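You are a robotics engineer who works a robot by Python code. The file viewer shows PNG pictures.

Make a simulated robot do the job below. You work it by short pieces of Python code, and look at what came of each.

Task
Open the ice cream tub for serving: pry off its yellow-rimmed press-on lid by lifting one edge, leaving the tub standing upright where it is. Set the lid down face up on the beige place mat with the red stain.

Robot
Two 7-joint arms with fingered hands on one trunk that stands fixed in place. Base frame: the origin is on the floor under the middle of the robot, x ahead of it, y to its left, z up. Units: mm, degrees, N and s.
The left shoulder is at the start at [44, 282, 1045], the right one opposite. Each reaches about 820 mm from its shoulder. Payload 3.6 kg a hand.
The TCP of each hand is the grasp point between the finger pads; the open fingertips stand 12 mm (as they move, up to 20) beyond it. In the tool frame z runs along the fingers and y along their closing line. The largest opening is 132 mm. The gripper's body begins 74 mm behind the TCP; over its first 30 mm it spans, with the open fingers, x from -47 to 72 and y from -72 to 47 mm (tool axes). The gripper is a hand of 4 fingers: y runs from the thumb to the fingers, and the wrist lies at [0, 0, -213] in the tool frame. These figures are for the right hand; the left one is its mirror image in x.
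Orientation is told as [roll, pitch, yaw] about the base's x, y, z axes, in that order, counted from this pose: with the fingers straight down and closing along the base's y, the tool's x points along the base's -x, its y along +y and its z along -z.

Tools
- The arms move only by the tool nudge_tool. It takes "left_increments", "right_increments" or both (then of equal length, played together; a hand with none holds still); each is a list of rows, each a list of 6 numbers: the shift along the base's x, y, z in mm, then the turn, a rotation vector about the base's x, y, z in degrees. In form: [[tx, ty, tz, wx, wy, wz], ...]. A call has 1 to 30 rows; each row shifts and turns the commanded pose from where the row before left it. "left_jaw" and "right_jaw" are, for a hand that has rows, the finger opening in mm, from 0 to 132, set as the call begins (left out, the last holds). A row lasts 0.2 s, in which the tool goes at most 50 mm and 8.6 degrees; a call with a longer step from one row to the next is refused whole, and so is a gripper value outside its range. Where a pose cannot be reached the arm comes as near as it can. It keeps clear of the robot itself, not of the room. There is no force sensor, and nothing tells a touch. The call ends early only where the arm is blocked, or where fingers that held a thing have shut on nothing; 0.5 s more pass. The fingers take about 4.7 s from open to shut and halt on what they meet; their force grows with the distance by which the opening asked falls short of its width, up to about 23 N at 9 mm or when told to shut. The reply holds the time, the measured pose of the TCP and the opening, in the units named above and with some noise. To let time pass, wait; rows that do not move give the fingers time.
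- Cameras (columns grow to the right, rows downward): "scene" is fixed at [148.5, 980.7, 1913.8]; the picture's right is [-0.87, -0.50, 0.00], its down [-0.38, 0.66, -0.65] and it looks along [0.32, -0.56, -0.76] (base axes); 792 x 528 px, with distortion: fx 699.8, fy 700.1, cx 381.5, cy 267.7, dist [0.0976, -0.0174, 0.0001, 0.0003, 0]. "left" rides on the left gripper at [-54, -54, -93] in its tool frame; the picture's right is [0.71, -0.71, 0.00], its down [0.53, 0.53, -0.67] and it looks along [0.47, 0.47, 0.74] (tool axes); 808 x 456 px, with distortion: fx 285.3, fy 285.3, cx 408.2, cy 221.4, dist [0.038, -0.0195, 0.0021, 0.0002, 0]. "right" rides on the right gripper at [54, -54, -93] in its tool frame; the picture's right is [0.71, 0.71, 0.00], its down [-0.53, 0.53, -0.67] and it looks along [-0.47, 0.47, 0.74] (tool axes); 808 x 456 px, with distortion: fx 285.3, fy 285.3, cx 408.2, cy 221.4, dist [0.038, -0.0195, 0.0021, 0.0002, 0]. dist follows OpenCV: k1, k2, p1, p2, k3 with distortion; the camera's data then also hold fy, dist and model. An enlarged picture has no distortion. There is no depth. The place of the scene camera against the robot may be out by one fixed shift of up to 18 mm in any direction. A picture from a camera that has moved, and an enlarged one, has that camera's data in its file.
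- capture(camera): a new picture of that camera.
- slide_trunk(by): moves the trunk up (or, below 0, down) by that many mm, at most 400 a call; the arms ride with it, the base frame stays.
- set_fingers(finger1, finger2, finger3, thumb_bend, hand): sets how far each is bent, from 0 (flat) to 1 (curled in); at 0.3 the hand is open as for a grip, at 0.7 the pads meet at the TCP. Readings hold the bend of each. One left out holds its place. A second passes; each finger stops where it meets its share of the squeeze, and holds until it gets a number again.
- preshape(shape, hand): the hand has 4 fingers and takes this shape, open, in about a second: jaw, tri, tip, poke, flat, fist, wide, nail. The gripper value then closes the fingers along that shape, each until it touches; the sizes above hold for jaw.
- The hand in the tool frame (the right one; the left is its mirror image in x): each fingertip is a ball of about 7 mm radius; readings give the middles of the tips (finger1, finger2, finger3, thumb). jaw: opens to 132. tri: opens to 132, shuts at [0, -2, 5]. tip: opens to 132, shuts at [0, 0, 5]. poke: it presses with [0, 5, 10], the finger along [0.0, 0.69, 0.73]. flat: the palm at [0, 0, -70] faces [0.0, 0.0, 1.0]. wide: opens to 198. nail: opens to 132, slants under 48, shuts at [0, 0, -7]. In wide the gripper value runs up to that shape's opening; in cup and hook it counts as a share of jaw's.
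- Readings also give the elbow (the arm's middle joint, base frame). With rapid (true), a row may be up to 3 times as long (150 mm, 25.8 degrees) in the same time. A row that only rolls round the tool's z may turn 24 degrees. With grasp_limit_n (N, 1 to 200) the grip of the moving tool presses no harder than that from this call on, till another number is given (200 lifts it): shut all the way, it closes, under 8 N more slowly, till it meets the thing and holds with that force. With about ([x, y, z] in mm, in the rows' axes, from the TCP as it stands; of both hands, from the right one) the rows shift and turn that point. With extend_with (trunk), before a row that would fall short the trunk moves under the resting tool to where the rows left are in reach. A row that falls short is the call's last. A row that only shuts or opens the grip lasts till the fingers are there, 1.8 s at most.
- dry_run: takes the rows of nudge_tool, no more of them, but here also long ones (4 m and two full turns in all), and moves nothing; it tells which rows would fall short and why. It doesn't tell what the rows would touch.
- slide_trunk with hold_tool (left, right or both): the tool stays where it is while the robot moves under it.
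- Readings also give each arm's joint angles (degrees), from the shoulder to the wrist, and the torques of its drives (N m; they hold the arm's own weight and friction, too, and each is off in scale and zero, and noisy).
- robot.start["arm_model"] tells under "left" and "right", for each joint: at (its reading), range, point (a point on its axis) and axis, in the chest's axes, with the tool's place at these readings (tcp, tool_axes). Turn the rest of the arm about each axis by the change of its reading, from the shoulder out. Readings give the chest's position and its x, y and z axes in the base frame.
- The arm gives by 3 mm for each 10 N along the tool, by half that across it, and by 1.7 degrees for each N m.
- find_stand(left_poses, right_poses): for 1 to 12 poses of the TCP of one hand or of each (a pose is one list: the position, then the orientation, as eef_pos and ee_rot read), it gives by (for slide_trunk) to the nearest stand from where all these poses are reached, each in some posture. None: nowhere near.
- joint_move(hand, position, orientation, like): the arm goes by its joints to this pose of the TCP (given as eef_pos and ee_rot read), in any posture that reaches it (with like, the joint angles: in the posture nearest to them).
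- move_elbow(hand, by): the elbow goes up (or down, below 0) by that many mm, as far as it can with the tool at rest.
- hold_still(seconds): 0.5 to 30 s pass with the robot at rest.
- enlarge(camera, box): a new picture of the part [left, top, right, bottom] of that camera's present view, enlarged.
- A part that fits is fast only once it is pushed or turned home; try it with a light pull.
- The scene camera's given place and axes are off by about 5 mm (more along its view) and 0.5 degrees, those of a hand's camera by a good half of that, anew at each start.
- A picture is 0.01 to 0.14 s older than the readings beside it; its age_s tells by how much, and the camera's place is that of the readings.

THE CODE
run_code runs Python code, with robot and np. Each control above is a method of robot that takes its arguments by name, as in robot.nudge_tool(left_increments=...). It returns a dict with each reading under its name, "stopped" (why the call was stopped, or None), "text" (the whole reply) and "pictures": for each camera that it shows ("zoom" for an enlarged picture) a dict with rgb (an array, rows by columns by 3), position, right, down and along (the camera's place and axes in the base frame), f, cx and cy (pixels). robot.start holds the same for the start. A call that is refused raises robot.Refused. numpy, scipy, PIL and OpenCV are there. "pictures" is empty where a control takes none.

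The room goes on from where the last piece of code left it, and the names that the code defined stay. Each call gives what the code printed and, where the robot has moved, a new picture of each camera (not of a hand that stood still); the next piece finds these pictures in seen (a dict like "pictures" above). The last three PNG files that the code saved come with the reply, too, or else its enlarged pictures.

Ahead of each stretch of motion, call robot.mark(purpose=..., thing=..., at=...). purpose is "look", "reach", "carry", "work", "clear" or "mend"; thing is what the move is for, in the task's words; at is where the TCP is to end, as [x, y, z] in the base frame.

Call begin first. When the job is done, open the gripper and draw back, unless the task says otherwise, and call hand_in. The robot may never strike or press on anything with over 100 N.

Request:
begin()

```text
The code runs in /workdir/runs/start0.
time_s: 0.0
left_eef_pos: [270.5, 404.7, 1162.4]
left_ee_rot: [0.0, 0.1, 0.1]
left_width: 131.8
left_shape: jaw
left_bend: [0.3, 0.3, 0.3, 0.3]
left_fingertips: [[-72.7, 0.0, 4.4], [-0.2, 72.6, 5.4], [73.0, -0.3, 3.9], [-0.2, -72.7, 4.9]]
left_joint angles: [20.2, 125.9, 24.0, 102.9, -41.7, 113.9, -56.9]
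left_joint torques: [3.61, 7.7, 3.5, -2.87, 0.01, -0.04, -0.01]
left_elbow: [44.4, 527.3, 1242.2]
right_eef_pos: [351.0, 45.8, 1174.7]
right_ee_rot: [-0.1, 0.1, -0.1]
right_width: 131.9
right_shape: jaw
right_bend: [0.3, 0.3, 0.3, 0.3]
right_fingertips: [[71.5, -0.1, 5.0], [0.6, 71.7, 5.4], [-71.5, -0.1, 5.3], [-0.3, -73.0, 4.5]]
right_joint angles: [129.0, 20.8, -56.7, 65.6, 117.4, -115.2, -4.9]
right_joint torques: [13.28, 6.34, 3.75, -2.29, 0.07, -0.15, -0.15]
right_elbow: [301.6, -207.1, 1252.8]
trunk travel left (down, up): [-322.0, 354.0]
chest position: [17.9, 0.5, 1045.0]
chest axes: [[0.9968, 0.0, -0.0805], [0.0, 1.0, -0.0001], [0.0805, 0.0001, 0.9968]]
at 0 s; pictures: scene, right, left
```

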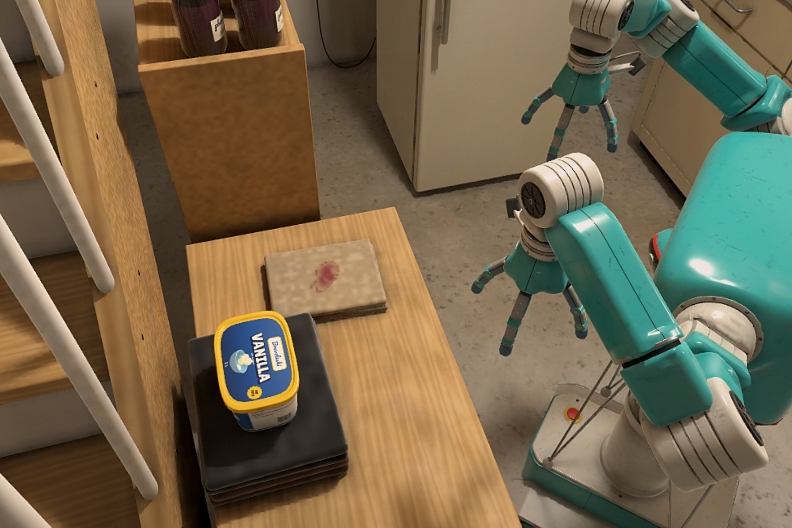

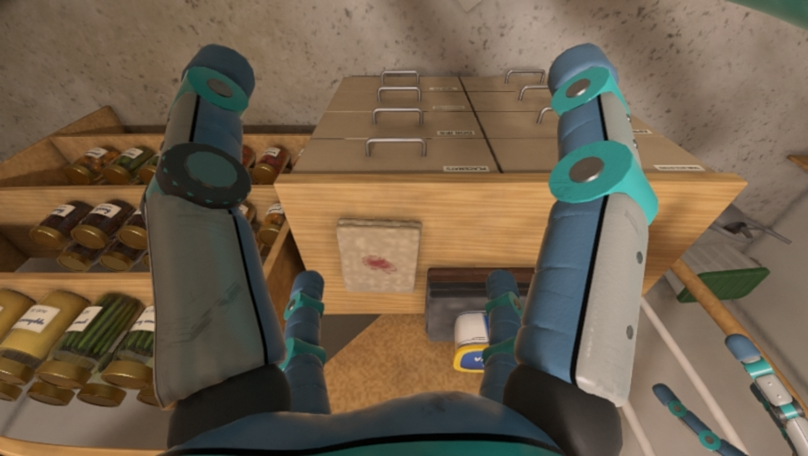

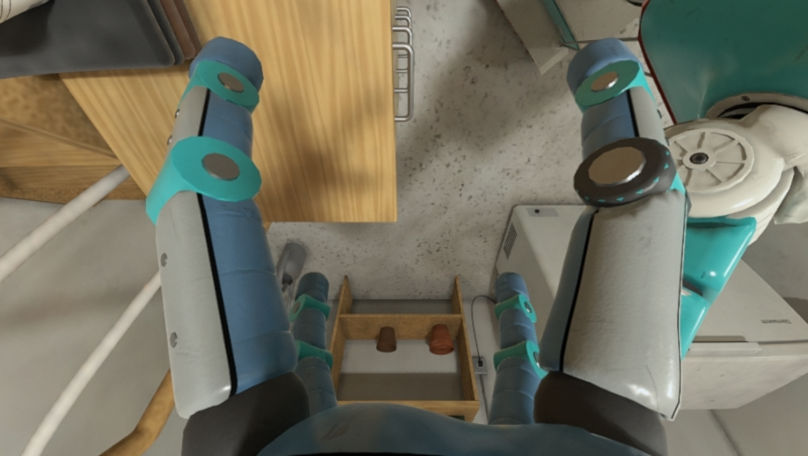

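```python
import json
print({k:v for k,v in robot.start.items() if k not in('pictures','text')})
for k,p in robot.start['pictures'].items():
    print(k,{a:b for a,b in p.items() if a!='rgb'})
z1=robot.enlarge(camera='scene',box=[170,290,350,450])
z2=robot.enlarge(camera='scene',box=[240,210,420,340])
z3=robot.enlarge(camera='right',box=[410,250,570,390])
for z in(z1,z2,z3):
    p=z['pictures']['zoom'];print(p['rgb'].shape,{a:b for a,b in p.items() if a!='rgb'})
```

```text
{'stopped': None, 'time_s': 0.0, 'left_eef_pos': [270.5, 404.7, 1162.4], 'left_ee_rot': [0.0, 0.1, 0.1], 'left_width': 131.8, 'left_shape': 'jaw', 'left_bend': [0.3, 0.3, 0.3, 0.3], 'left_fingertips': [[-72.7, 0.0, 4.4], [-0.2, 72.6, 5.4], [73.0, -0.3, 3.9], [-0.2, -72.7, 4.9]], 'left_joint angles': [20.2, 125.9, 24.0, 102.9, -41.7, 113.9, -56.9], 'left_joint torques': [3.61, 7.7, 3.5, -2.87, 0.01, -0.04, -0.01], 'left_elbow': [44.4, 527.3, 1242.2], 'right_eef_pos': [351.0, 45.8, 1174.7], 'right_ee_rot': [-0.1, 0.1, -0.1], 'right_width': 131.9, 'right_shape': 'jaw', 'right_bend': [0.3, 0.3, 0.3, 0.3], 'right_fingertips': [[71.5, -0.1, 5.0], [0.6, 71.7, 5.4], [-71.5, -0.1, 5.3], [-0.3, -73.0, 4.5]], 'right_joint angles': [129.0, 20.8, -56.7, 65.6, 117.4, -115.2, -4.9], 'right_joint torques': [13.28, 6.34, 3.75, -2.29, 0.07, -0.15, -0.15], 'right_elbow': [301.6, -207.1, 1252.8], 'trunk travel left (down, up)': [-322.0, 354.0], 'chest position': [17.9, 0.5, 1045.0], 'chest axes': [[0.9968, 0.0, -0.0805], [0.0, 1.0, -0.0001], [0.0805, 0.0001, 0.9968]], 'arm_model': {'left': {'at': [20.18, 125.94, 23.95, 102.93, -41.69, 113.88, -56.87], 'range': [[-66.0, 170.0], [-23.0, 147.0], [-147.0, 147.0], [2.0, 144.0], [-164.0, 164.0], [-115.0, 115.0], [-172.0, 172.0]], 'point': [[19.2, 214.5, 1.5], [26.1, 282.2, 2.7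], [15.7, 358.5, 55.8], [12.5, 527.1, 197.6], [81.5, 502.2, 260.6], [224.7, 404.5, 351.7], [229.1, 404.6, 296.9]], 'axis': [[0.0002, -0.9553, -0.2956], [0.9384, -0.102, 0.3303], [0.1113, -0.8154, -0.5681], [0.68, 0.4793, -0.5548], [-0.7313, 0.4988, -0.4653], [0.5435, 0.8382, 0.0444], [-0.0808, -0.0004, 0.9967]], 'slides': [False, False, False, False, False, False, False], 'tcp': [241.9, 404.6, 139.5], 'tool_axes': [[-0.9967, -0.0015, -0.0808], [-0.0015, 1.0, 0.0003], [0.0808, 0.0004, -0.9967]]}, 'right': {'at': [128.98, 20.8, -56.71, 65.61, 117.4, -115.22, -4.93], 'range': [[-66.0, 170.0], [-23.0, 147.0], [-147.0, 147.0], [2.0, 144.0], [-164.0, 164.0], [-115.0, 115.0], [-172.0, 172.0]], 'point': [[19.2, -214.6, 1.4], [34.8, -273.0, 32.7], [107.3, -261.3, 90.7], [267.8, -206.7, 231.5], [296.0, -131.5, 285.3], [304.4, 45.0, 369.7], [308.8, 45.0, 314.9]], 'axis': [[-0.0002, -0.9554, 0.2955], [0.6296, -0.2297, -0.7422], [0.7754, 0.1254, 0.6189], [-0.5532, -0.3378, 0.7615], [0.0429, 0.9013, 0.431], [0.9932, -0.0853, 0.0794], [0.0797, 0.0001, -0.9968]], 'slides': [False, False, False, False, False, False, False], 'tcp': [321.4, 45.0, 157.5], 'tool_axes': [[-0.9968, -0.0007, -0.0797], [-0.0007, 1.0, 0.0001], [0.0797, 0.0001, -0.9968]]}}}
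scene {'position': array([ 148.5,  980.7, 1913.8]), 'right': array([-0.8677, -0.497 ,  0.    ]), 'down': array([-0.3778,  0.6596, -0.6497]), 'along': array([ 0.3229, -0.5638, -0.7602]), 'f': 699.8, 'cx': 381.5, 'cy': 267.7, 'fy': 700.1, 'dist': array([ 0.0976, -0.0174,  0.0001,  0.0003,  0.    ]), 'model': 'radial', 'age_s': 0.067}
right {'position': array([ 297.8,   -7.7, 1268.6]), 'right': array([-0.7069,  0.7073,  0.0018]), 'down': array([0.5276, 0.5257, 0.6673]), 'along': array([ 0.471 ,  0.4727, -0.7448]), 'f': 285.3, 'cx': 408.2, 'cy': 221.4, 'fy': 285.3, 'dist': array([ 0.038 , -0.0195,  0.0021,  0.0002,  0.    ]), 'model': 'radial', 'age_s': 0.043}
left {'position': array([ 324. ,  350.1, 1255.7]), 'right': array([-7.059e-01, -7.083e-01, -6.000e-04]), 'down': array([-0.5269,  0.5244,  0.6688]), 'along': array([-0.4734,  0.4725, -0.7434]), 'f': 285.3, 'cx': 408.2, 'cy': 221.4, 'fy': 285.3, 'dist': array([ 0.038 , -0.0195,  0.0021,  0.0002,  0.    ]), 'model': 'radial', 'age_s': 0.014}
(524, 792, 3) {'position': array([ 148.5,  980.7, 1913.8]), 'right': array([-0.8677, -0.497 ,  0.    ]), 'down': array([-0.3778,  0.6596, -0.6497]), 'along': array([ 0.3229, -0.5638, -0.7602]), 'f': 2307.2, 'cx': 793.3, 'cy': -73.1, 'age_s': 0.067}
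(524, 792, 3) {'position': array([ 148.5,  980.7, 1913.8]), 'right': array([-0.8677, -0.497 ,  0.    ]), 'down': array([-0.3778,  0.6596, -0.6497]), 'along': array([ 0.3229, -0.5638, -0.7602]), 'f': 2824.1, 'cx': 602.7, 'cy': 232.3, 'age_s': 0.067}
(455, 808, 3) {'position': array([ 297.8,   -7.7, 1268.6]), 'right': array([-0.7069,  0.7073,  0.0018]), 'down': array([0.5276, 0.5257, 0.6673]), 'along': array([ 0.471 ,  0.4727, -0.7448]), 'f': 940.7, 'cx': 137.1, 'cy': -92.8, 'age_s': 0.043}
at 0 s; pictures: 002_zoom.png, 003_zoom.png, 004_zoom.png
```

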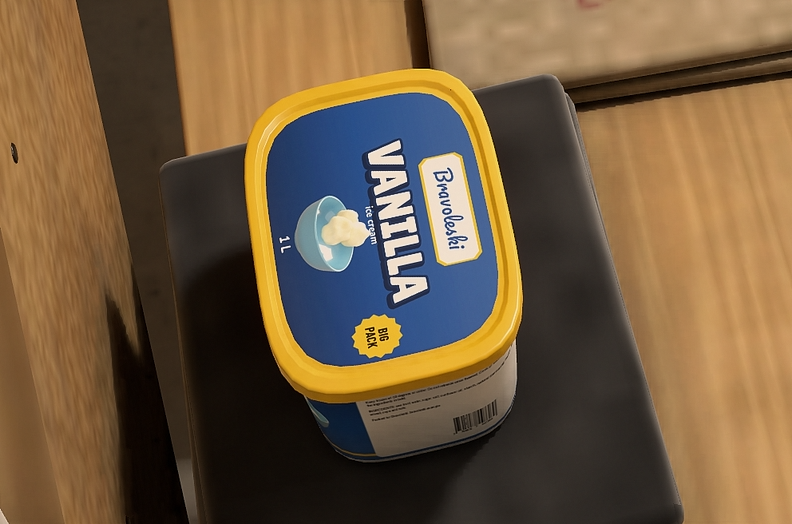

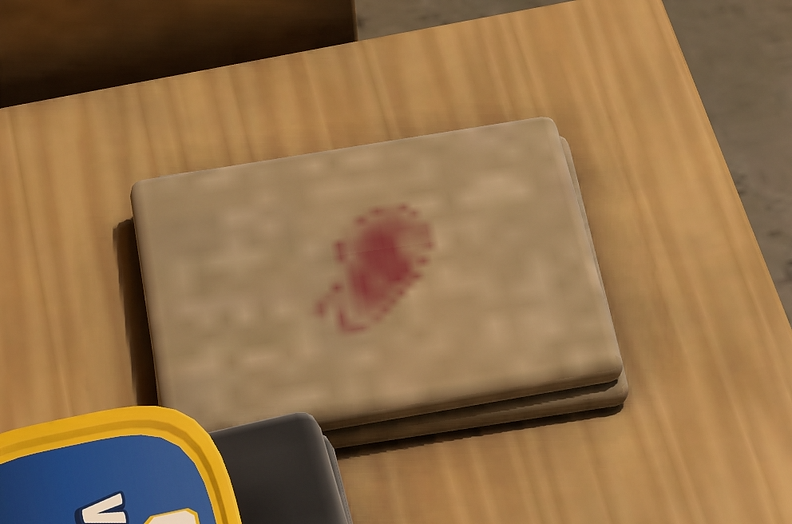

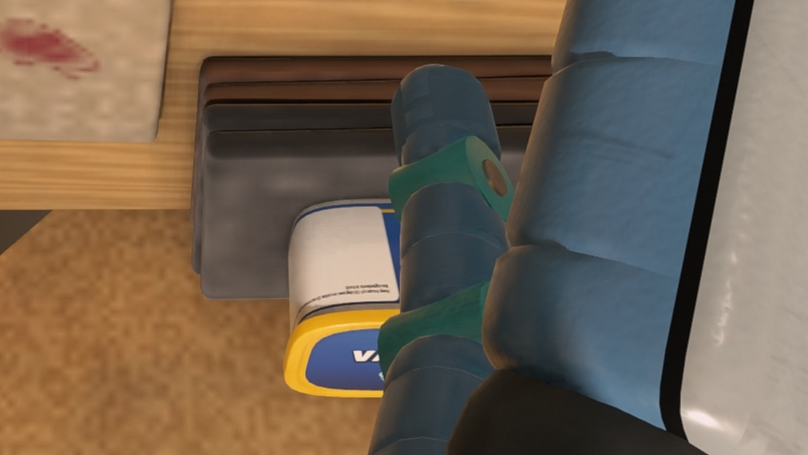

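```python
import cv2
from PIL import Image, ImageDraw
from scipy.spatial.transform import Rotation as Rot
np.set_printoptions(precision=1,suppress=True)
def ray(p,uv):
    K=np.array([[p['f'],0,p['cx']],[0,p.get('fy',p['f']),p['cy']],[0,0,1]])
    d=np.array(p.get('dist',np.zeros(5)),float)
    n=cv2.undistortPoints(np.array([[uv]],float),K,d)[0,0]
    v=n[0]*np.array(p['right'])+n[1]*np.array(p['down'])+np.array(p['along'])
    return np.array(p['position'],float),v/np.linalg.norm(v)
def proj(p,X):
    X=np.atleast_2d(X)-np.array(p['position'])
    c=np.stack([X@np.array(p['right']),X@np.array(p['down']),X@np.array(p['along'])],1)
    K=np.array([[p['f'],0,p['cx']],[0,p.get('fy',p['f']),p['cy']],[0,0,1]])
    return cv2.projectPoints(c,np.zeros(3),np.zeros(3),K,np.array(p.get('dist',np.zeros(5)),float))[0][:,0]
def tri(*obs):
    A=np.zeros((3,3));b=np.zeros(3);rs=[]
    for p,uv in obs:
        o,v=ray(p,uv);M=np.eye(3)-np.outer(v,v);A+=M;b+=M@o;rs.append((o,M))
    X=np.linalg.solve(A,b)
    return X,[round(float(np.linalg.norm(M@(X-o))),1) for o,M in rs]
def onz(p,uv,z):
    o,v=ray(p,uv);return o+v*(z-o[2])/v[2]
S0,R0,L0=[robot.start['pictures'][k] for k in('scene','right','left')]
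Z1,Z2,Z3=[z['pictures']['zoom'] for z in(z1,z2,z3)]
Z4=robot.enlarge(camera='right',box=[260,160,480,330])['pictures']['zoom']
Z5=robot.enlarge(camera='left',box=[0,0,240,135])['pictures']['zoom']
Z6=robot.enlarge(camera='scene',box=[170,380,380,528])['pictures']['zoom']
print('counter corner',tri((S0,(396,207)),(R0,(275,174))))
print('counter corner',tri((S0,(186,245)),(R0,(311,314))))
print('mat',tri((Z2,(550,118)),(R0,(337,226))))
print('mat',tri((Z2,(132,183)),(R0,(346,292))))
print('stain',tri((Z2,(380,258)),(Z3,(35,42))))
print('dark',tri((Z1,(555,76)),(Z3,(208,135))))
print('dark',tri((Z1,(161,163)),(Z3,(203,298))))
```

```text
counter corner (array([659.8,  20.4, 839.2]), [4.1, 4.1])
counter corner (array([999.9, 320.1, 834.5]), [9.5, 9.5])
mat (array([650.9, 156.5, 873. ]), [0.1, 0.1])
mat (array([807.7, 296.4, 874.5]), [1.1, 1.1])
stain (array([674.6, 277.6, 875.5]), [0.4, 0.4])
dark (array([633.3, 393.5, 910.7]), [0.5, 0.5])
dark (array([777.4, 547. , 918.4]), [0.3, 0.3])
at 0 s; pictures: 005_zoom.png, 006_zoom.png, 007_zoom.png
```

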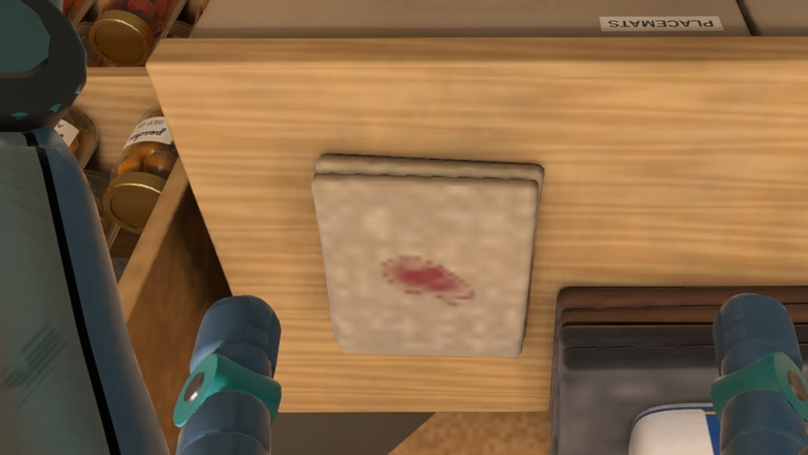

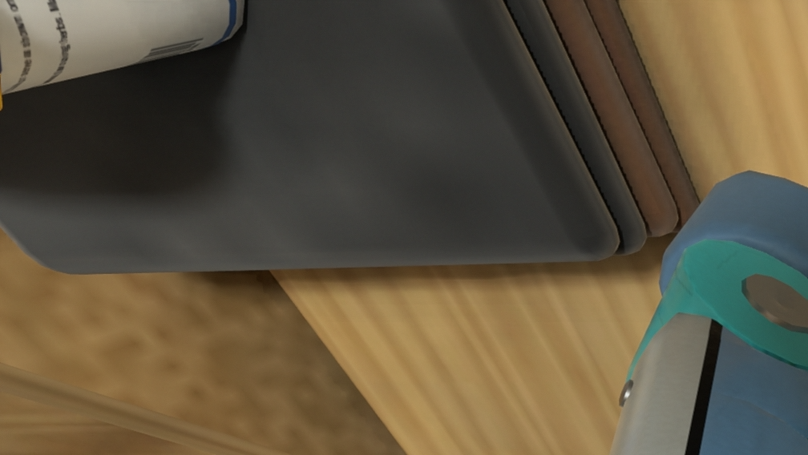

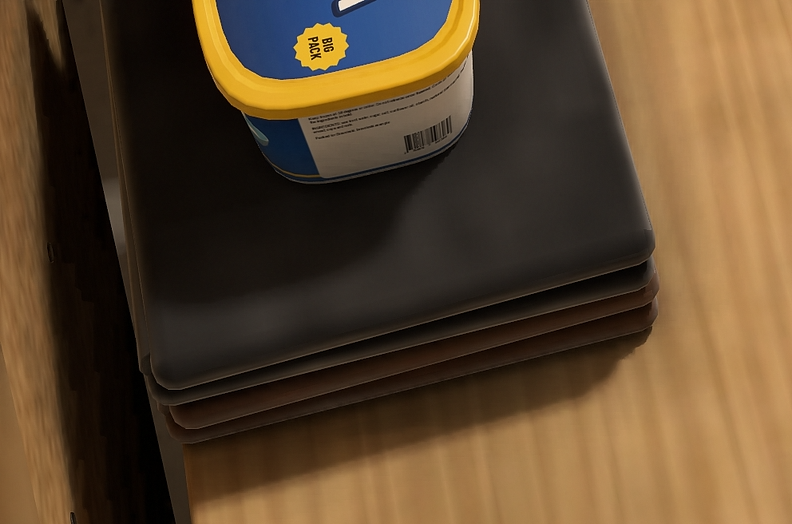

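```python
Z7=robot.enlarge(camera='right',box=[435,300,515,380])['pictures']['zoom']
Z8=robot.enlarge(camera='scene',box=[200,360,320,440])['pictures']['zoom']
Z9=robot.enlarge(camera='scene',box=[195,300,315,380])['pictures']['zoom']
for p in (Z7,Z8,Z9):print({a:b for a,b in p.items() if a!='rgb'})
```

```text
{'position': array([ 297.8,   -7.7, 1268.6]), 'right': array([-0.7,  0.7,  0. ]), 'down': array([0.5, 0.5, 0.7]), 'along': array([ 0.5,  0.5, -0.7]), 'f': 1649.5, 'cx': 21.4, 'cy': -449.8, 'age_s': 0.043}
{'position': array([ 148.5,  980.7, 1913.8]), 'right': array([-0.9, -0.5,  0. ]), 'down': array([-0.4,  0.7, -0.6]), 'along': array([ 0.3, -0.6, -0.8]), 'f': 4602.7, 'cx': 1189.2, 'cy': -601.9, 'age_s': 0.067}
{'position': array([ 148.5,  980.7, 1913.8]), 'right': array([-0.9, -0.5,  0. ]), 'down': array([-0.4,  0.7, -0.6]), 'along': array([ 0.3, -0.6, -0.8]), 'f': 4593.4, 'cx': 1221.5, 'cy': -210.6, 'age_s': 0.067}
at 0 s; pictures: 008_zoom.png, 009_zoom.png, 010_zoom.png
```

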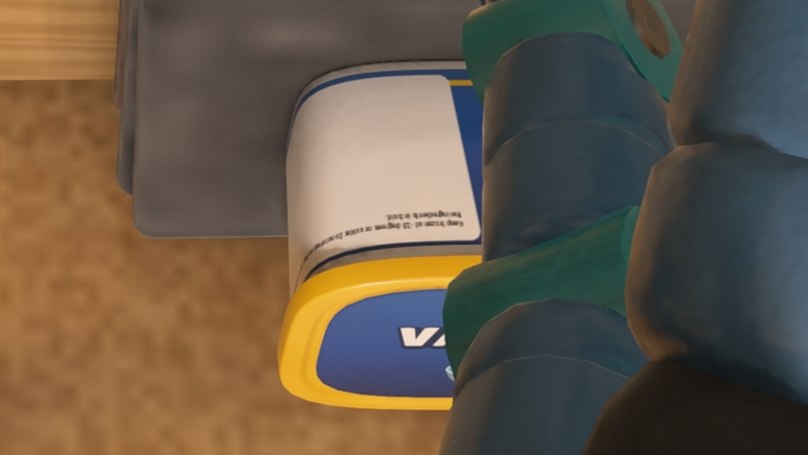

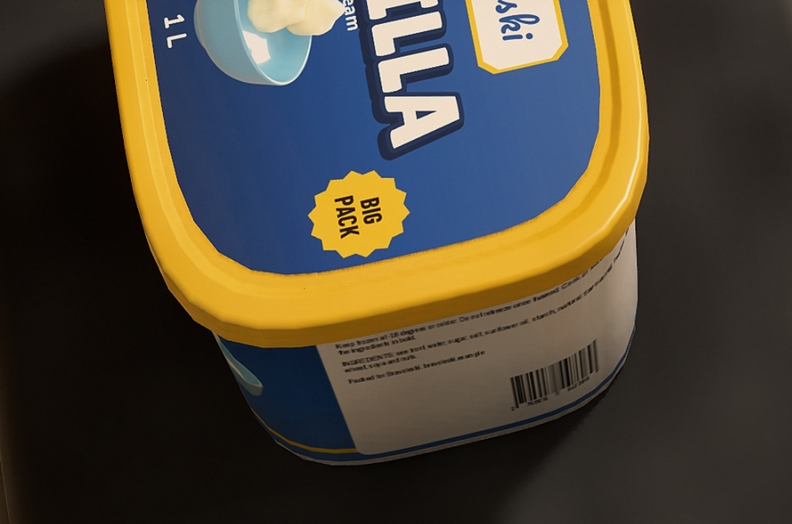

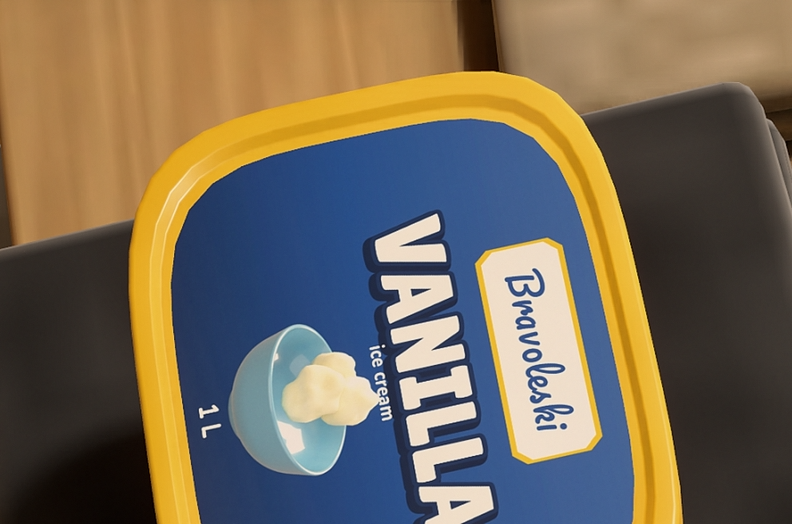

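```python
print(tri((Z9,(439,213)),(Z7,(399,328))))
print(tri((Z9,(375,240)),(Z7,(405,346))))
print(tri((Z9,(379,262)),(Z7,(418,346))))
print('dark near corner',tri((Z6,(650,243)),(Z5,(605,255))))
print('dark far corner',tri((Z6,(160,380)),(Z5,(45,268))))
def topview(p,z,c,half=200,s=2,ang=0):
    n=int(2*half*s)
    g=(np.arange(n)-n/2)/s
    a=np.radians(ang);ex=np.array([np.cos(a),np.sin(a),0]);ey=np.array([-np.sin(a),np.cos(a),0])
    U,V=np.meshgrid(g,-g)
    X=np.array([c[0],c[1],z])+U.reshape(-1,1)*ex+V.reshape(-1,1)*ey
    uv=proj(p,X).astype(np.float32).reshape(n,n,2)
    return cv2.remap(p['rgb'],uv[...,0],uv[...,1],cv2.INTER_CUBIC)
def ymask(p):
    h=cv2.cvtColor(p['rgb'],cv2.COLOR_RGB2HSV)
    return ((h[...,0]>=18)&(h[...,0]<=30)&(h[...,1]>175)&(h[...,2]>100)).astype(np.uint8)
m=ymask(Z1)
cs,_=cv2.findContours(m,cv2.RETR_EXTERNAL,cv2.CHAIN_APPROX_NONE)
c1=max(cs,key=cv2.contourArea)[:,0]
im=Z1['rgb'].copy();im[c1[:,1],c1[:,0]]=[255,0,0];Image.fromarray(im).save('a.png')
Image.fromarray(topview(Z1,1010,(600,540),120,3.5)).save('b.png')
for n,uv in dict(a=(550,118),b=(132,183),c=(622,372),d=(160,440)).items():print(n,onz(Z2,uv,874))
for uv in[(313,176),(540,181),(520,355),(338,352)]:print(onz(Z4,uv,874))
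```

```text
(array([ 629.8,  519.6, 1011.2]), [1.5, 1.5])
(array([ 637.9,  533.8, 1011.3]), [1.1, 1.1])
(array([ 634.3,  537.9, 1010.8]), [1.7, 1.7])
dark near corner (array([439.7, 583.2, 922. ]), [2.6, 2.6])
dark far corner (array([583.2, 734.1, 920.7]), [2.9, 2.9])
a [650.6 157.2 874. ]
b [806.8 296.9 874. ]
c [539.9 279.2 874. ]
d [703.3 417.8 874. ]
[649.4 154.8 874. ]
[540.8 270.6 874. ]
[698.  411.6 874. ]
[807.9 294.6 874. ]
at 0 s; pictures: a.png, b.png
```

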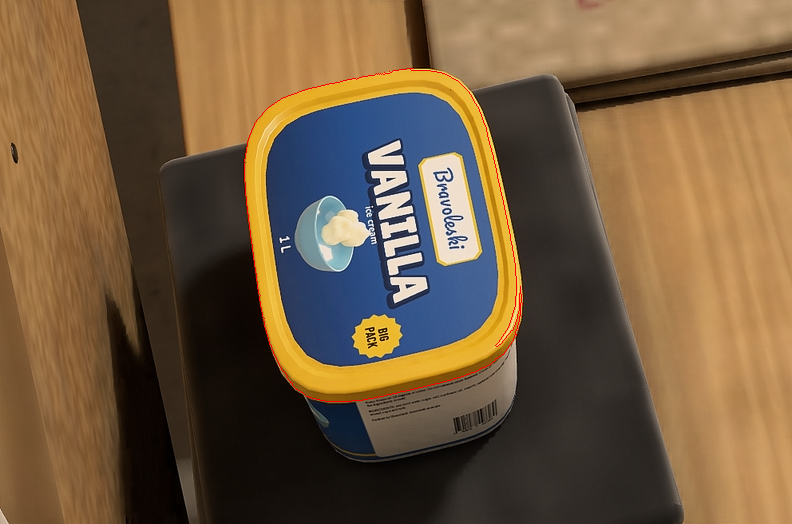

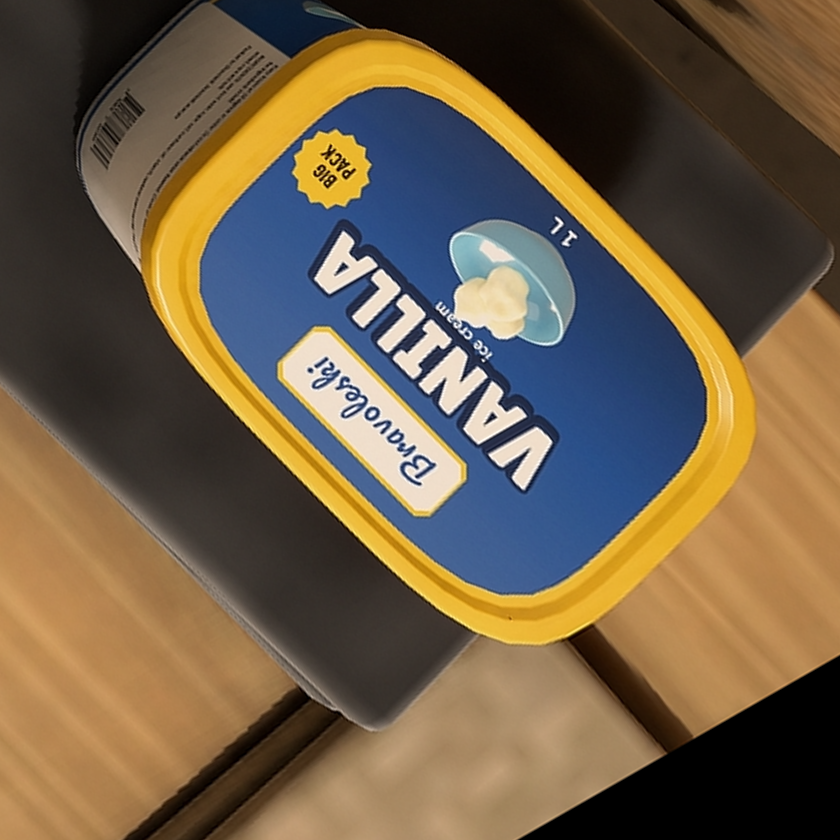

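```python
from scipy.optimize import least_squares
from scipy.spatial import ConvexHull
def se(cx,cy,yaw,a,b,n,z,N=200):
    t=np.linspace(0,2*np.pi,N,endpoint=False)
    r=(np.abs(np.cos(t)/a)**n+np.abs(np.sin(t)/b)**n)**(-1/n)
    u=r*np.cos(t);v=r*np.sin(t);y=np.radians(yaw)
    return np.stack([cx+u*np.cos(y)-v*np.sin(y),cy+u*np.sin(y)+v*np.cos(y),np.full(N,z)],1)
def sd(hp,pts):
    e=ConvexHull(hp).equations
    return (pts@e[:,:2].T+e[:,2]).max(1)
h1=cv2.convexHull(c1)[:,0].astype(float)
pts1=c1[sd(h1,c1.astype(float))>-1.2][::4].astype(float)
pts7=np.array([(470,256),(400,257),(360,260),(330,268),(305,281),(290,303),(282,322),(278,355),(281,385),(296,398),(330,406),(380,409),(440,410)],float)
def lidpts(q):
    cx,cy,yaw,a,b,n,zt,h=q[:8]
    return np.vstack([se(cx,cy,yaw,a-1.5,b-1.5,n,zt),se(cx,cy,yaw,a,b,n,zt-1.5),se(cx,cy,yaw,a,b,n,zt-h)])
def res(q):
    P=lidpts(q)
    return np.r_[sd(proj(Z1,P+q[8:11]),pts1),sd(proj(Z7,P),pts7)*2,(q[6]-1014)*1,q[8:11]*1]
r=least_squares(res,[609,561,-48,85,64,4,1014,12,0,0,0],loss='soft_l1');print(r.x,np.abs(r.fun).mean())
Q=r.x
# tub body
tb1=np.array([(213,335),(228,368),(250,412),(275,440),(305,459),(335,464),(380,461),(450,449),(530,430),(580,410),(612,385),(630,345),(637,300),(636,250)],float)
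tb7=np.array([(289,290),(287,230),(286,160),(290,125),(297,99),(315,79),(345,68),(400,61),(450,61)],float)
tb5=np.array([(10,93),(100,73),(200,49),(228,40),(243,22)],float)
def body(w):
    return np.vstack([se(Q[0],Q[1],Q[2],w[0],w[1],Q[5],w[4]),se(Q[0],Q[1],Q[2],w[2],w[3],Q[5],Q[6]-Q[7])])
def res2(w):
    P=body(w)
    return np.r_[sd(proj(Z8,P+Q[8:11]),tb1)/2,sd(proj(Z7,P),tb7),sd(proj(Z5,P),tb5)*.1]
r2=least_squares(res2,[70,50,80,58,920]);print(r2.x,r2.fun)
```

```text
code5:5: RuntimeWarning: divide by zero encountered in power
  r=(np.abs(np.cos(t)/a)**n+np.abs(np.sin(t)/b)**n)**(-1/n)
code5:6: RuntimeWarning: invalid value encountered in multiply
  u=r*np.cos(t);v=r*np.sin(t);y=np.radians(yaw)
Traceback (most recent call last):
  File "code5", line 20, in <module>
    r=least_squares(res,[609,561,-48,85,64,4,1014,12,0,0,0],loss='soft_l1');print(r.x,np.abs(r.fun).mean())
  File "code5", line 19, in res
    return np.r_[sd(proj(Z1,P+q[8:11]),pts1),sd(proj(Z7,P),pts7)*2,(q[6]-1014)*1,q[8:11]*1]
                 ~~^^^^^^^^^^^^^^^^^^^^^^^^^
  File "code5", line 9, in sd
    e=ConvexHull(hp).equations
      ~~~~~~~~~~^^^^
ValueError: Points cannot contain NaN
at 0 s; pictures: none, as the robot has not moved
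```

```python
q0=np.array([609,561,-48,85,64,4,1014,12,0,0,0.])
d=np.array([20,20,10,10,10,1.9,10,8,10,10,10.])
r=least_squares(res,q0,bounds=(q0-d,q0+d));print(r.x,np.abs(r.fun).mean())
Q=r.x
tb1=np.array([(213,335),(228,368),(250,412),(275,440),(305,459),(335,464),(380,461),(450,449),(530,430),(580,410),(612,385),(630,345),(637,300),(636,250)],float)
tb7=np.array([(289,290),(287,230),(286,160),(290,125),(297,99),(315,79),(345,68),(400,61),(450,61)],float)
tb5=np.array([(10,93),(100,73),(200,49),(228,40),(243,22)],float)
def body(w):
    return np.vstack([se(Q[0],Q[1],Q[2],w[0],w[1],Q[5],w[4]),se(Q[0],Q[1],Q[2],w[2],w[3],Q[5],Q[6]-Q[7])])
def res2(w):
    P=body(w)
    return np.r_[sd(proj(Z8,P+Q[8:11]),tb1)/2,sd(proj(Z7,P),tb7),sd(proj(Z5,P),tb5)*.1]
w0=np.array([70,50,80,58,920.])
r2=least_squares(res2,w0,bounds=(w0-15,w0+15));print(r2.x,r2.fun)
def overlay(p,Ps,name):
    im=p['rgb'].copy()
    for P,c in Ps:
        uv=proj(p,P)
        for u in uv:
            if np.all(np.abs(u)<5000):cv2.circle(im,tuple(np.round(u).astype(int).tolist()),1,c,-1)
    Image.fromarray(im).save(name)
for p,n,o in((Z8,'a.png',Q[8:11]),(Z7,'b.png',0),(Z5,'c.png',0)):overlay(p,[(lidpts(Q)+o,(255,0,0)),(body(r2.x)+o,(0,255,0))],n)
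```

```text
[ 609.8  563.2  -45.    85.9   58.     4.  1013.2    8.6   -0.6    0.3
   -0.3] 0.5915846486109615
[ 73.6  50.   80.5  54.9 924.5] [-0.5  0.  -0.1 -1.5 -0.6 -0.5 -0.1  1.6  2.1  2.   2.   0.1  0.5  1.
  0.1  0.1 -1.3 -1.1 -0.9 -0.8 -0.5  0.4 -0.6 -0.1 -0.1 -0.3 -0.5 -1.8]
at 0 s; pictures: a.png, b.png, c.png
```

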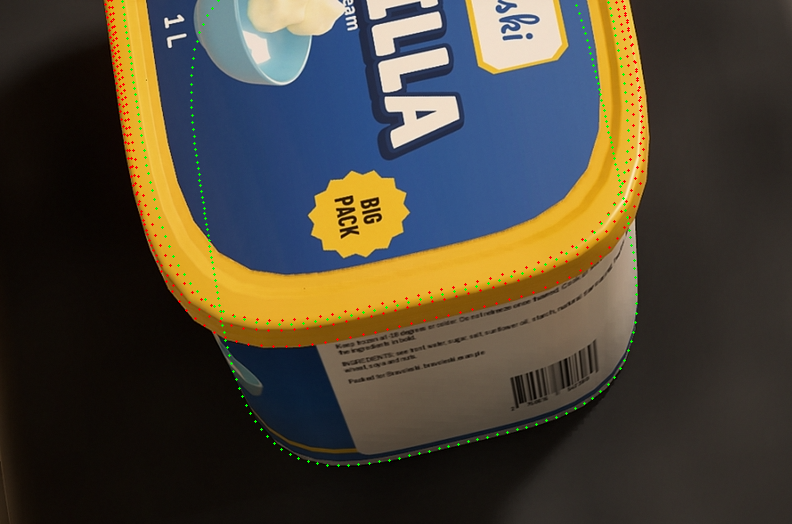

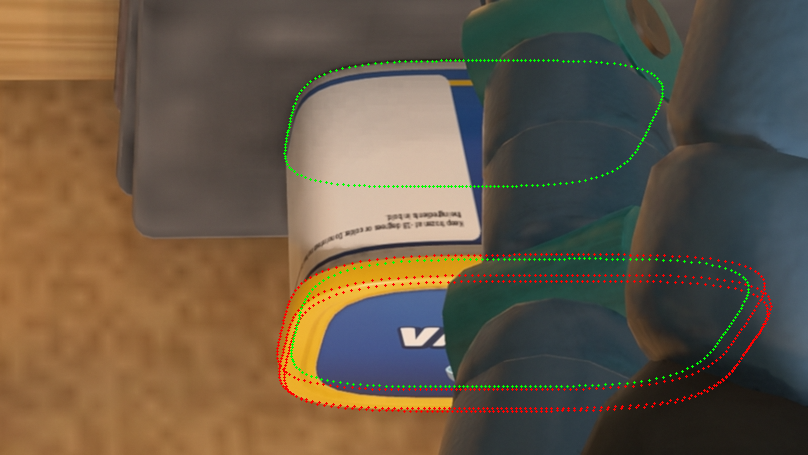

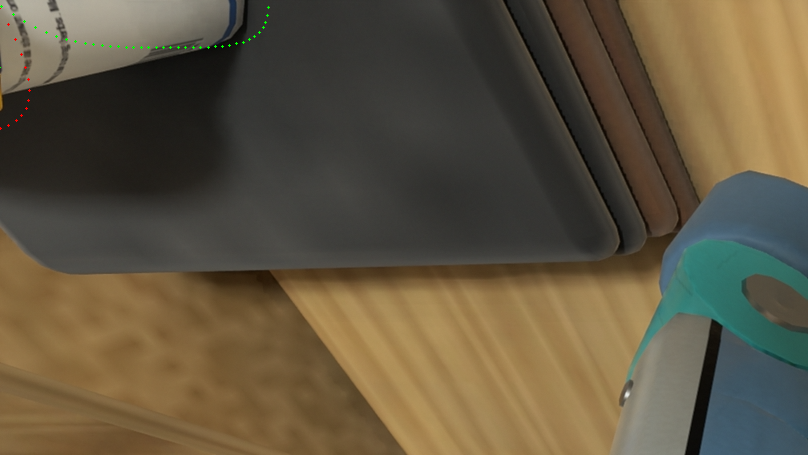

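```python
R_home=np.diag([-1.,1,-1])
def R_from_rpy(rpy): return Rot.from_euler('xyz',rpy,degrees=True).as_matrix()@R_home
def rpy_from_R(R): return Rot.from_matrix(R@R_home.T).as_euler('xyz',degrees=True)
def frame(z,y):
    z=np.array(z,float);z/=np.linalg.norm(z);y=np.array(y,float);y=y-z*(y@z);y/=np.linalg.norm(y)
    return np.stack([np.cross(y,z),y,z],1)
el=np.array([-1,1,0])/2**.5;ed=np.array([1,1,0])/2**.5;ez=np.array([0,0,1.])
C=np.array([609.8,563.2,0])
def pose(p,R): return [float(x) for x in list(p)+list(rpy_from_R(R))]
for nm,p,zd in [('centre',C+ez*965,(0.55,0.83,0)),('near side',C-ed*55+ez*965,(0.55,0.83,0)),('near corner',C-ed*50-el*70+ez*990,(0.55,0.83,0)),('-100',C-ed*100-el*40+ez*990,(0.55,0.83,0)),('-150',C-ed*150-el*40+ez*990,(0.55,0.83,0)),('-200',C-ed*200-el*40+ez*990,(0.55,0.83,0)),('-250',C-ed*250-el*40+ez*990,(0.55,0.83,0))]:
    try:
        r=robot.find_stand(right_poses=[pose(p,frame(zd,el))]);print(nm,r['text'])
    except Exception as e:print(nm,e)
for yaw in(45,-45,135,-135):
    print(yaw,robot.find_stand(left_poses=[[610,563,1000,0,0,yaw],[674,285,885,0,0,yaw]])['text'])
H1=robot.enlarge(camera='scene',box=[455,220,615,370])['pictures']['zoom']
H2=robot.enlarge(camera='scene',box=[505,40,665,170])['pictures']['zoom']
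```

```text
code7:12: UserWarning: Gimbal lock detected. Setting third angle to zero since it is not possible to uniquely determine all angles.
  r=robot.find_stand(right_poses=[pose(p,frame(zd,el))]);print(nm,r['text'])
centre by: None
near side by: None
near corner by: None
-100 by: None
-150 by: None
-200 by: None
-250 by: None
45 by: None
-45 by: None
135 by: None
-135 by: None
at 0 s; pictures: scene, 022_zoom.png, 023_zoom.png
```

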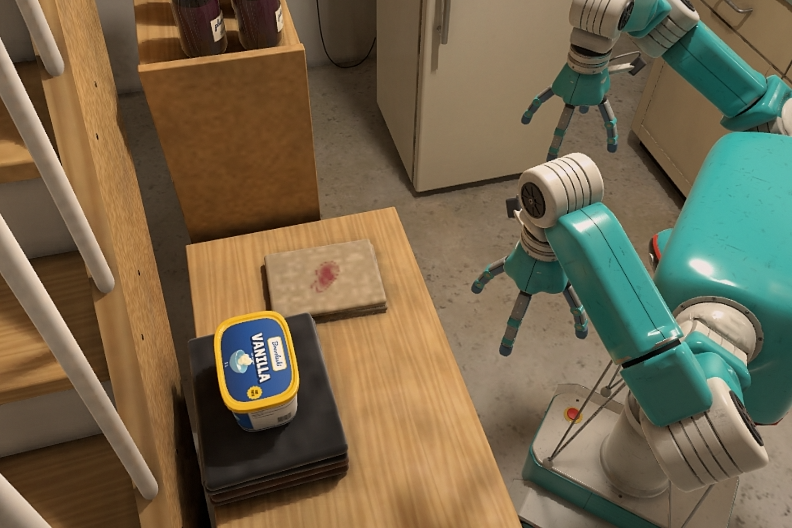

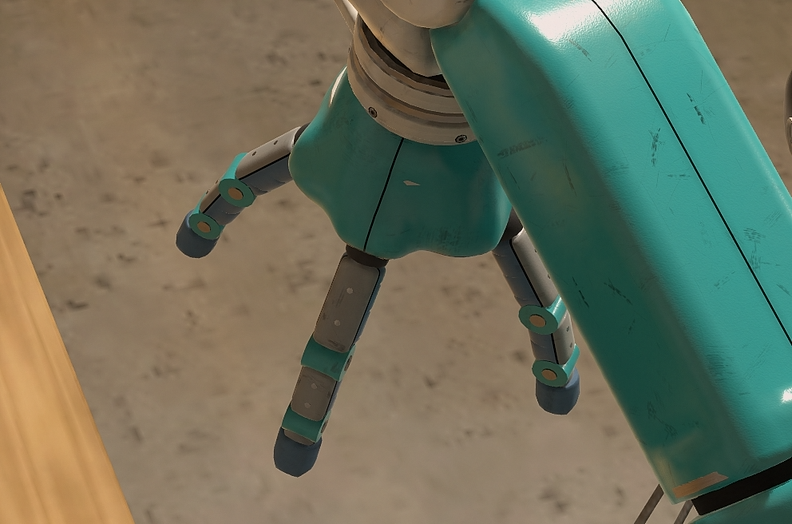

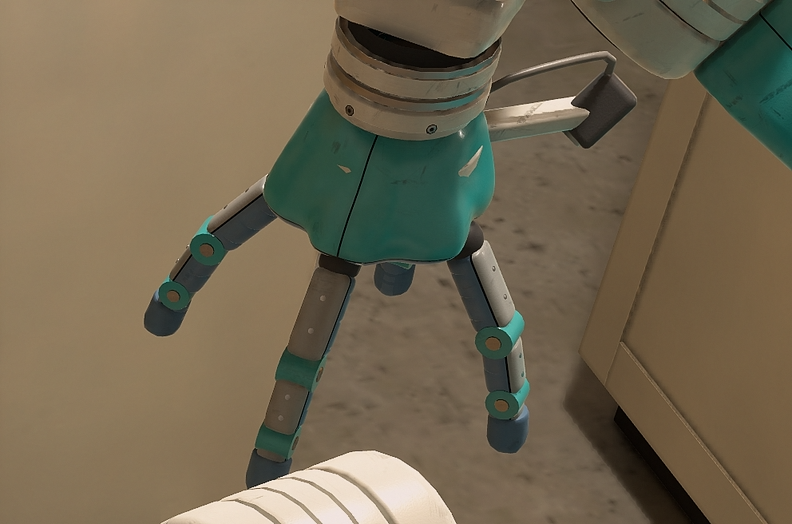

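```python
import warnings;warnings.filterwarnings('ignore')
def fs(**k):
    try:return robot.find_stand(**k)['text']
    except Exception as e:return str(e)
for tilt in(0,5,10,15,20,30,45,60,90):
    t=np.radians(tilt);zd=-ez*np.cos(t)+ed*np.sin(t)
    R=frame(zd,el)
    print(tilt,'tub',fs(left_poses=[pose(C+ez*1000,R)]),'| mat',fs(left_poses=[pose((674,285,885),R)]))
for tilt in(0,5,10,15,20,30,45,60):
    t=np.radians(tilt);zd=-ez*np.cos(t)-el*np.sin(t)
    R=frame(zd,ed)
    print(tilt,'tub',fs(left_poses=[pose(C+ez*1000,R)]),'| mat',fs(left_poses=[pose((674,285,885),R)]))
for p in[(674,285,885),(600,215,885),(560,300,1000),(560,200,1000),(560,400,1000)]:
    print(p,[fs(right_poses=[pose(p,frame(zd,ez))]) for zd in((0.7,.7,-.3),(0.3,.9,-.2),(0.7,.7,-1))])
```

```text
0 tub by: None | mat by: None
5 tub by: None | mat by: None
10 tub by: None | mat by: None
15 tub by: None | mat by: None
20 tub by: None | mat by: None
30 tub by: 100.0 | mat by: 0.0
45 tub by: 0.0 | mat by: -100.0
60 tub by: 0.0 | mat by: -100.0
90 tub by: 0.0 | mat by: -200.0
0 tub by: None | mat by: None
5 tub by: None | mat by: None
10 tub by: None | mat by: None
15 tub by: None | mat by: None
20 tub by: None | mat by: None
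30 tub by: None | mat by: 0.0
45 tub by: None | mat by: -100.0
60 tub by: None | mat by: -100.0
(674, 285, 885) ['by: None', 'by: None', 'by: None']
(600, 215, 885) ['by: -200.0', 'by: -200.0', 'by: None']
(560, 300, 1000) ['by: None', 'by: -100.0', 'by: None']
(560, 200, 1000) ['by: -100.0', 'by: -100.0', 'by: 0.0']
(560, 400, 1000) ['by: None', 'by: None', 'by: None']
at 0 s; pictures: scene
```

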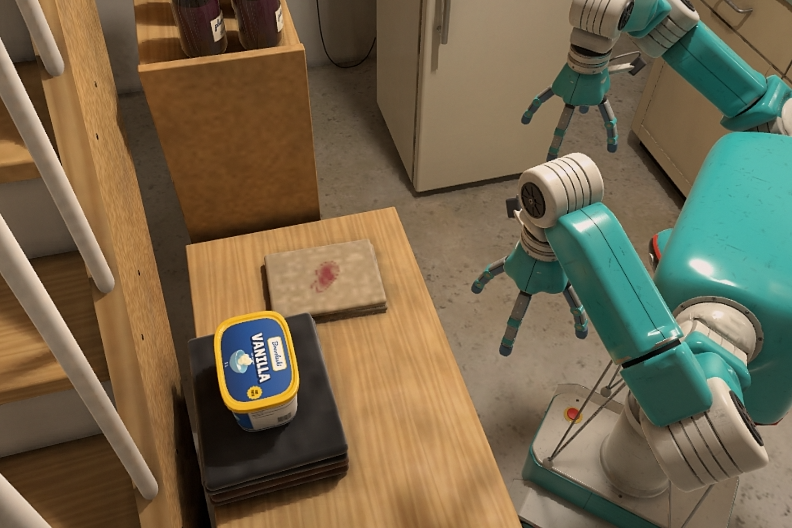

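```python
AM=robot.start['arm_model']['left']
q_at=np.array(AM['at']);rng=np.array(AM['range']);JP=np.array(AM['point']);JA=np.array(AM['axis']);JA=JA/np.linalg.norm(JA,axis=1)[:,None]
CH=(np.array(robot.start['chest position']),np.array(robot.start['chest axes']).T)
def fk(q,ch=None):
    ch=ch or CH
    R=np.eye(3);t=np.zeros(3);pts=[]
    for i in range(7):
        pts.append(R@JP[i]+t)
        Ri=Rot.from_rotvec(JA[i]*np.radians(q[i]-q_at[i])).as_matrix()
        t=t+R@(JP[i]-Ri@JP[i]);R=R@Ri
    p=R@np.array(AM['tcp'])+t;Rt=R@np.array(AM['tool_axes']).T
    return ch[1]@p+ch[0],ch[1]@Rt,np.array(pts)@ch[1].T+ch[0]
print(fk(q_at))
def ik(p,R,q0,ch=None,w=0.02):
    def f(q):
        a,b,_=fk(q,ch);return np.r_[a-p,Rot.from_matrix(b@R.T).as_rotvec()*300,(q-q0)*w]
    r=least_squares(f,np.clip(q0,rng[:,0]+1,rng[:,1]-1),bounds=(rng[:,0],rng[:,1]));return r.x,np.linalg.norm(r.fun[:6])
# max wrist reach by find_stand along two azimuths
sh=np.array([44,282,0.])
for az,zs in((35,(1000,1100,1150,1200,1250)),(-10,(950,1000,1050,1100))):
    u=np.array([np.cos(np.radians(az)),np.sin(np.radians(az)),0])
    zd=u*0.5-ez*.866;R=frame(zd,np.cross(ez,u))
    for z in zs:
        lo,hi=500,700;by=None
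        for i in range(6):
            m=(lo+hi)/2;t=fs(left_poses=[pose(sh+u*m+ez*z+213*zd,R)])
            if 'None' in t:hi=m
            else:lo=m;by=t
        print(az,z,lo,by)
# finger geometry
cam=dict(L0);cam.update(position=np.array([-54,-54,-93.]),right=np.array([.7071,-.7071,0]),down=np.array([.5257,.5257,-.6688]),along=np.array([.4729,.4729,.7434]))
for uv in[(220,167),(230,81),(619,165),(606,81)]:
    o,v=ray(cam,uv);k=1 if uv[0]<400 else 0
    print(uv,o+v*(-8-o[k])/v[k])
```

```text
(array([ 270.3,  405.1, 1164.5]), array([[-1., -0.,  0.],
       [-0.,  1.,  0.],
       [-0.,  0., -1.]]), array([[  37.2,  215. , 1044.9],
       [  44.1,  282.7, 1045.6],
       [  38. ,  359. , 1099.3],
       [  46.3,  527.6, 1240.9],
       [ 120.1,  502.7, 1298.2],
       [ 270.2,  405. , 1377.4],
       [ 270.2,  405.1, 1322.5]]))
35 1000 581.25 by: -100.0
35 1100 568.75 by: 0.0
35 1150 562.5 by: 0.0
35 1200 559.375 by: 100.0
35 1250 559.375 by: 200.0
-10 950 603.125 by: -200.0
-10 1000 590.625 by: -200.0
-10 1050 578.125 by: -100.0
-10 1100 568.75 by: 0.0
(220, 167) [-58.8  -8.  -45. ]
(230, 81) [-69.4  -8.  -17.7]
(619, 165) [ -8.  -61.5 -47.5]
(606, 81) [ -8.  -71.4 -22.8]
at 0 s; pictures: scene
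```

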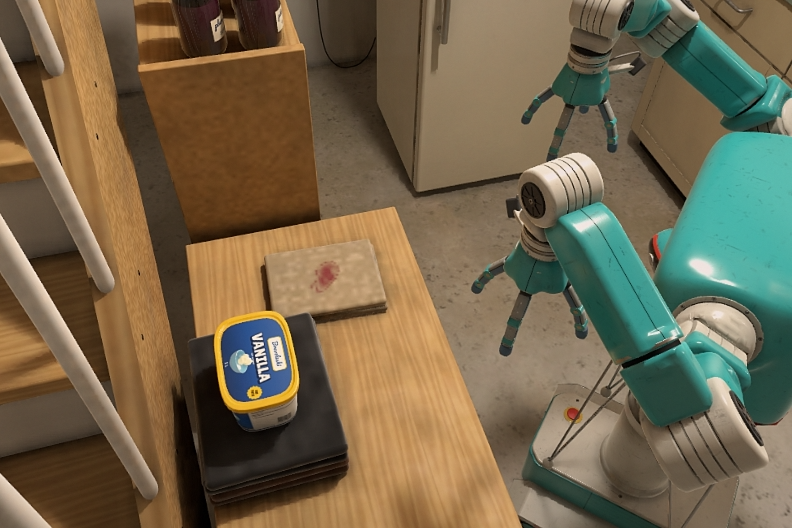

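```python
def vert(obs):
    A=[];b=[]
    for p,uv in obs:
        o,v=ray(p,uv);n=np.array([-v[1],v[0]]);n/=np.linalg.norm(n);A.append(n);b.append(n@o[:2])
    x=np.linalg.lstsq(np.array(A),np.array(b),rcond=None)[0];return x,x@ed[:2],x@el[:2]
print('rod',vert([(S0,(148,488)),(L0,(100,190))]),vert([(S0,(148,488)),(R0,(680,360))]))
for uv in[(186,245),(216,527)]:
    x=onz(S0,uv,838);print('back edge',x,x@ed,x@el)
def graspR(az,t):
    a=np.radians(az);t=np.radians(t);f=np.array([np.cos(a),np.sin(a),0])
    return frame(f*np.sin(t)-ez*np.cos(t),np.cross(ez,f))
def st(r,h='left'):return np.array(r[h+'_eef_pos']),R_from_rpy(r[h+'_ee_rot'])
def row(p0,R0_,p1,R1):return [float(x) for x in np.r_[p1-p0,Rot.from_matrix(R1@R0_.T).as_rotvec(degrees=True)]]
p0,Rs=st(robot.start)
for s,t in((10,55),(12,50),(15,45),(15,50),(18,45),(20,40)):
    R=graspR(-45+s,t);p=C+ez*1007-R[:,2]*6
    Rm=graspR(42+s,t);pm=np.array([674,284,881.])-Rm[:,2]*6
    q,e=ik(p,R,q_at);qm,em=ik(pm,Rm,q)
    print(s,t,q,round(e,1),qm,round(em,1),np.linalg.norm(p-213*R[:,2]-[44,282,1045]),np.linalg.norm(pm-213*Rm[:,2]-[44,282,1045]))
    pre=p-R[:,2]*80
    print(robot.dry_run(left_increments=[row(p0,Rs,pre,R),row(pre,R,p,R),row(p,R,p+ez*50,R),row(p+ez*50,R,pm+ez*120,Rm),row(pm+ez*120,Rm,pm,Rm)])['text'])
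for e in(2,10,20,30,40,50):
    q=q_at.copy();q[3]=e;_,_,pts=fk(q);print(e,np.linalg.norm(pts[5]-pts[1]))
```

```text
rod (array([468. , 852.1]), np.float64(933.4908591502689), np.float64(271.61351585635714)) (array([338.2, 904.4]), np.float64(878.6390347043588), np.float64(400.32434388554043))
back edge [986.3 330.  838. ] 930.72431119848 -464.1035578631376
back edge [566.3 756.  838. ] 935.0310020849007 134.1026330080863
10 55 [  54.2   71.4   -7.9   50.4  -78.8   79.3 -140.8] 0.0 [  74.6   30.1  -55.2   69.5 -164.   102.9    1.2] 0.0 575.0133843287437 539.2886423967053
every row is in reach
left fingertips at the last pose, as now bent (base frame): [[699.0, 316.0, 943.0], [615.0, 328.0, 883.0], [647.0, 250.0, 823.0], [730.0, 238.0, 883.0]]
12 50 [  57.1   72.1  -11.3   51.1  -82.7   80.9 -136.5] 0.0 [  74.2   27.9  -49.    66.  -164.   104.    -2. ] 0.0 574.5276003667756 548.4505309550606
left hand would fall short: row 2, 3, 4, 5 (row 2: joint 1, 2, 7 at its end (1 is at the shoulder); short by 8.0 mm and 0.0 degrees; another posture of the arm reaches the last pose; with extend_with the robot looks for a place from which the rows are in reach)
left fingertips at the last pose, as now bent (base frame): [[700.0, 321.0, 939.0], [614.0, 326.0, 883.0], [645.0, 246.0, 827.0], [732.0, 240.0, 883.0]]
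15 45 [  59.9   72.5  -14.6   52.2  -87.    82.4 -131.1] 0.0 [  74.8   25.4  -43.4   60.9 -164.   105.    -4. ] 0.0 573.2593028074467 560.5168714971846
left hand would fall short: row 3, 4, 5 (row 3: joint 1, 2 at its end (1 is at the shoulder); short by 20.0 mm and 0.0 degrees; another posture of the arm reaches the last pose; with extend_with the robot looks for a place from which the rows are in reach)
left fingertips at the last pose, as now bent (base frame): [[701.0, 327.0, 935.0], [612.0, 323.0, 883.0], [645.0, 240.0, 832.0], [734.0, 244.0, 883.0]]
15 50 [  54.5   73.1  -10.7   55.3  -83.3   78.1 -131.8] 0.0 [  75.5   26.5  -49.5   62.5 -164.   104.7   -0.3] 0.0 566.2836522055701 556.685218529554
left hand would fall short: row 4, 5 (row 4: joint 1, 2 at its end (1 is at the shoulder); short by 121.0 mm and 35.0 degrees; another posture of the arm reaches the last pose; with extend_with the robot looks for a place from which the rows are in reach)
left fingertips at the last pose, as now bent (base frame): [[698.0, 323.0, 939.0], [612.0, 323.0, 883.0], [647.0, 244.0, 827.0], [734.0, 244.0, 883.0]]
18 45 [  57.8   73.5  -14.2   55.9  -87.7   80.2 -126.4] 0.0 [  76.3   24.2  -44.    57.4 -163.8  105.5   -2.1] 0.0 565.8989534206654 568.2183953726159
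left hand would fall short: row 4, 5 (row 4: joint 1, 2 at its end (1 is at the shoulder); short by 132.0 mm and 39.0 degrees; another posture of the arm reaches the last pose; with extend_with the robot looks for a place from which the rows are in reach)
left fingertips at the last pose, as now bent (base frame): [[699.0, 328.0, 935.0], [610.0, 320.0, 883.0], [647.0, 239.0, 832.0], [736.0, 247.0, 883.0]]
20 40 [ -66.   145.4   37.1   36.9   -2.9   62.4 -149.6] 0.1 [ -66.   147.    69.    98.6 -106.4   66.7   24.9] 175.0 570.0397692960255 577.0327295165755
left hand would fall short: row 4, 5 (row 4: joint 1, 2 at its end (1 is at the shoulder); short by 144.0 mm and 43.0 degrees; another posture of the arm reaches the last pose; with extend_with the robot looks for a place from which the rows are in reach)
left fingertips at the last pose, as now bent (base frame): [[699.0, 333.0, 930.0], [609.0, 318.0, 883.0], [647.0, 234.0, 836.0], [737.0, 249.0, 883.0]]
2 600.8847321445613
10 602.7595449628374
20 600.9803634709779
30 594.6346681977957
40 583.7709067403674
50 568.4721033474841
at 0 s; pictures: scene
```

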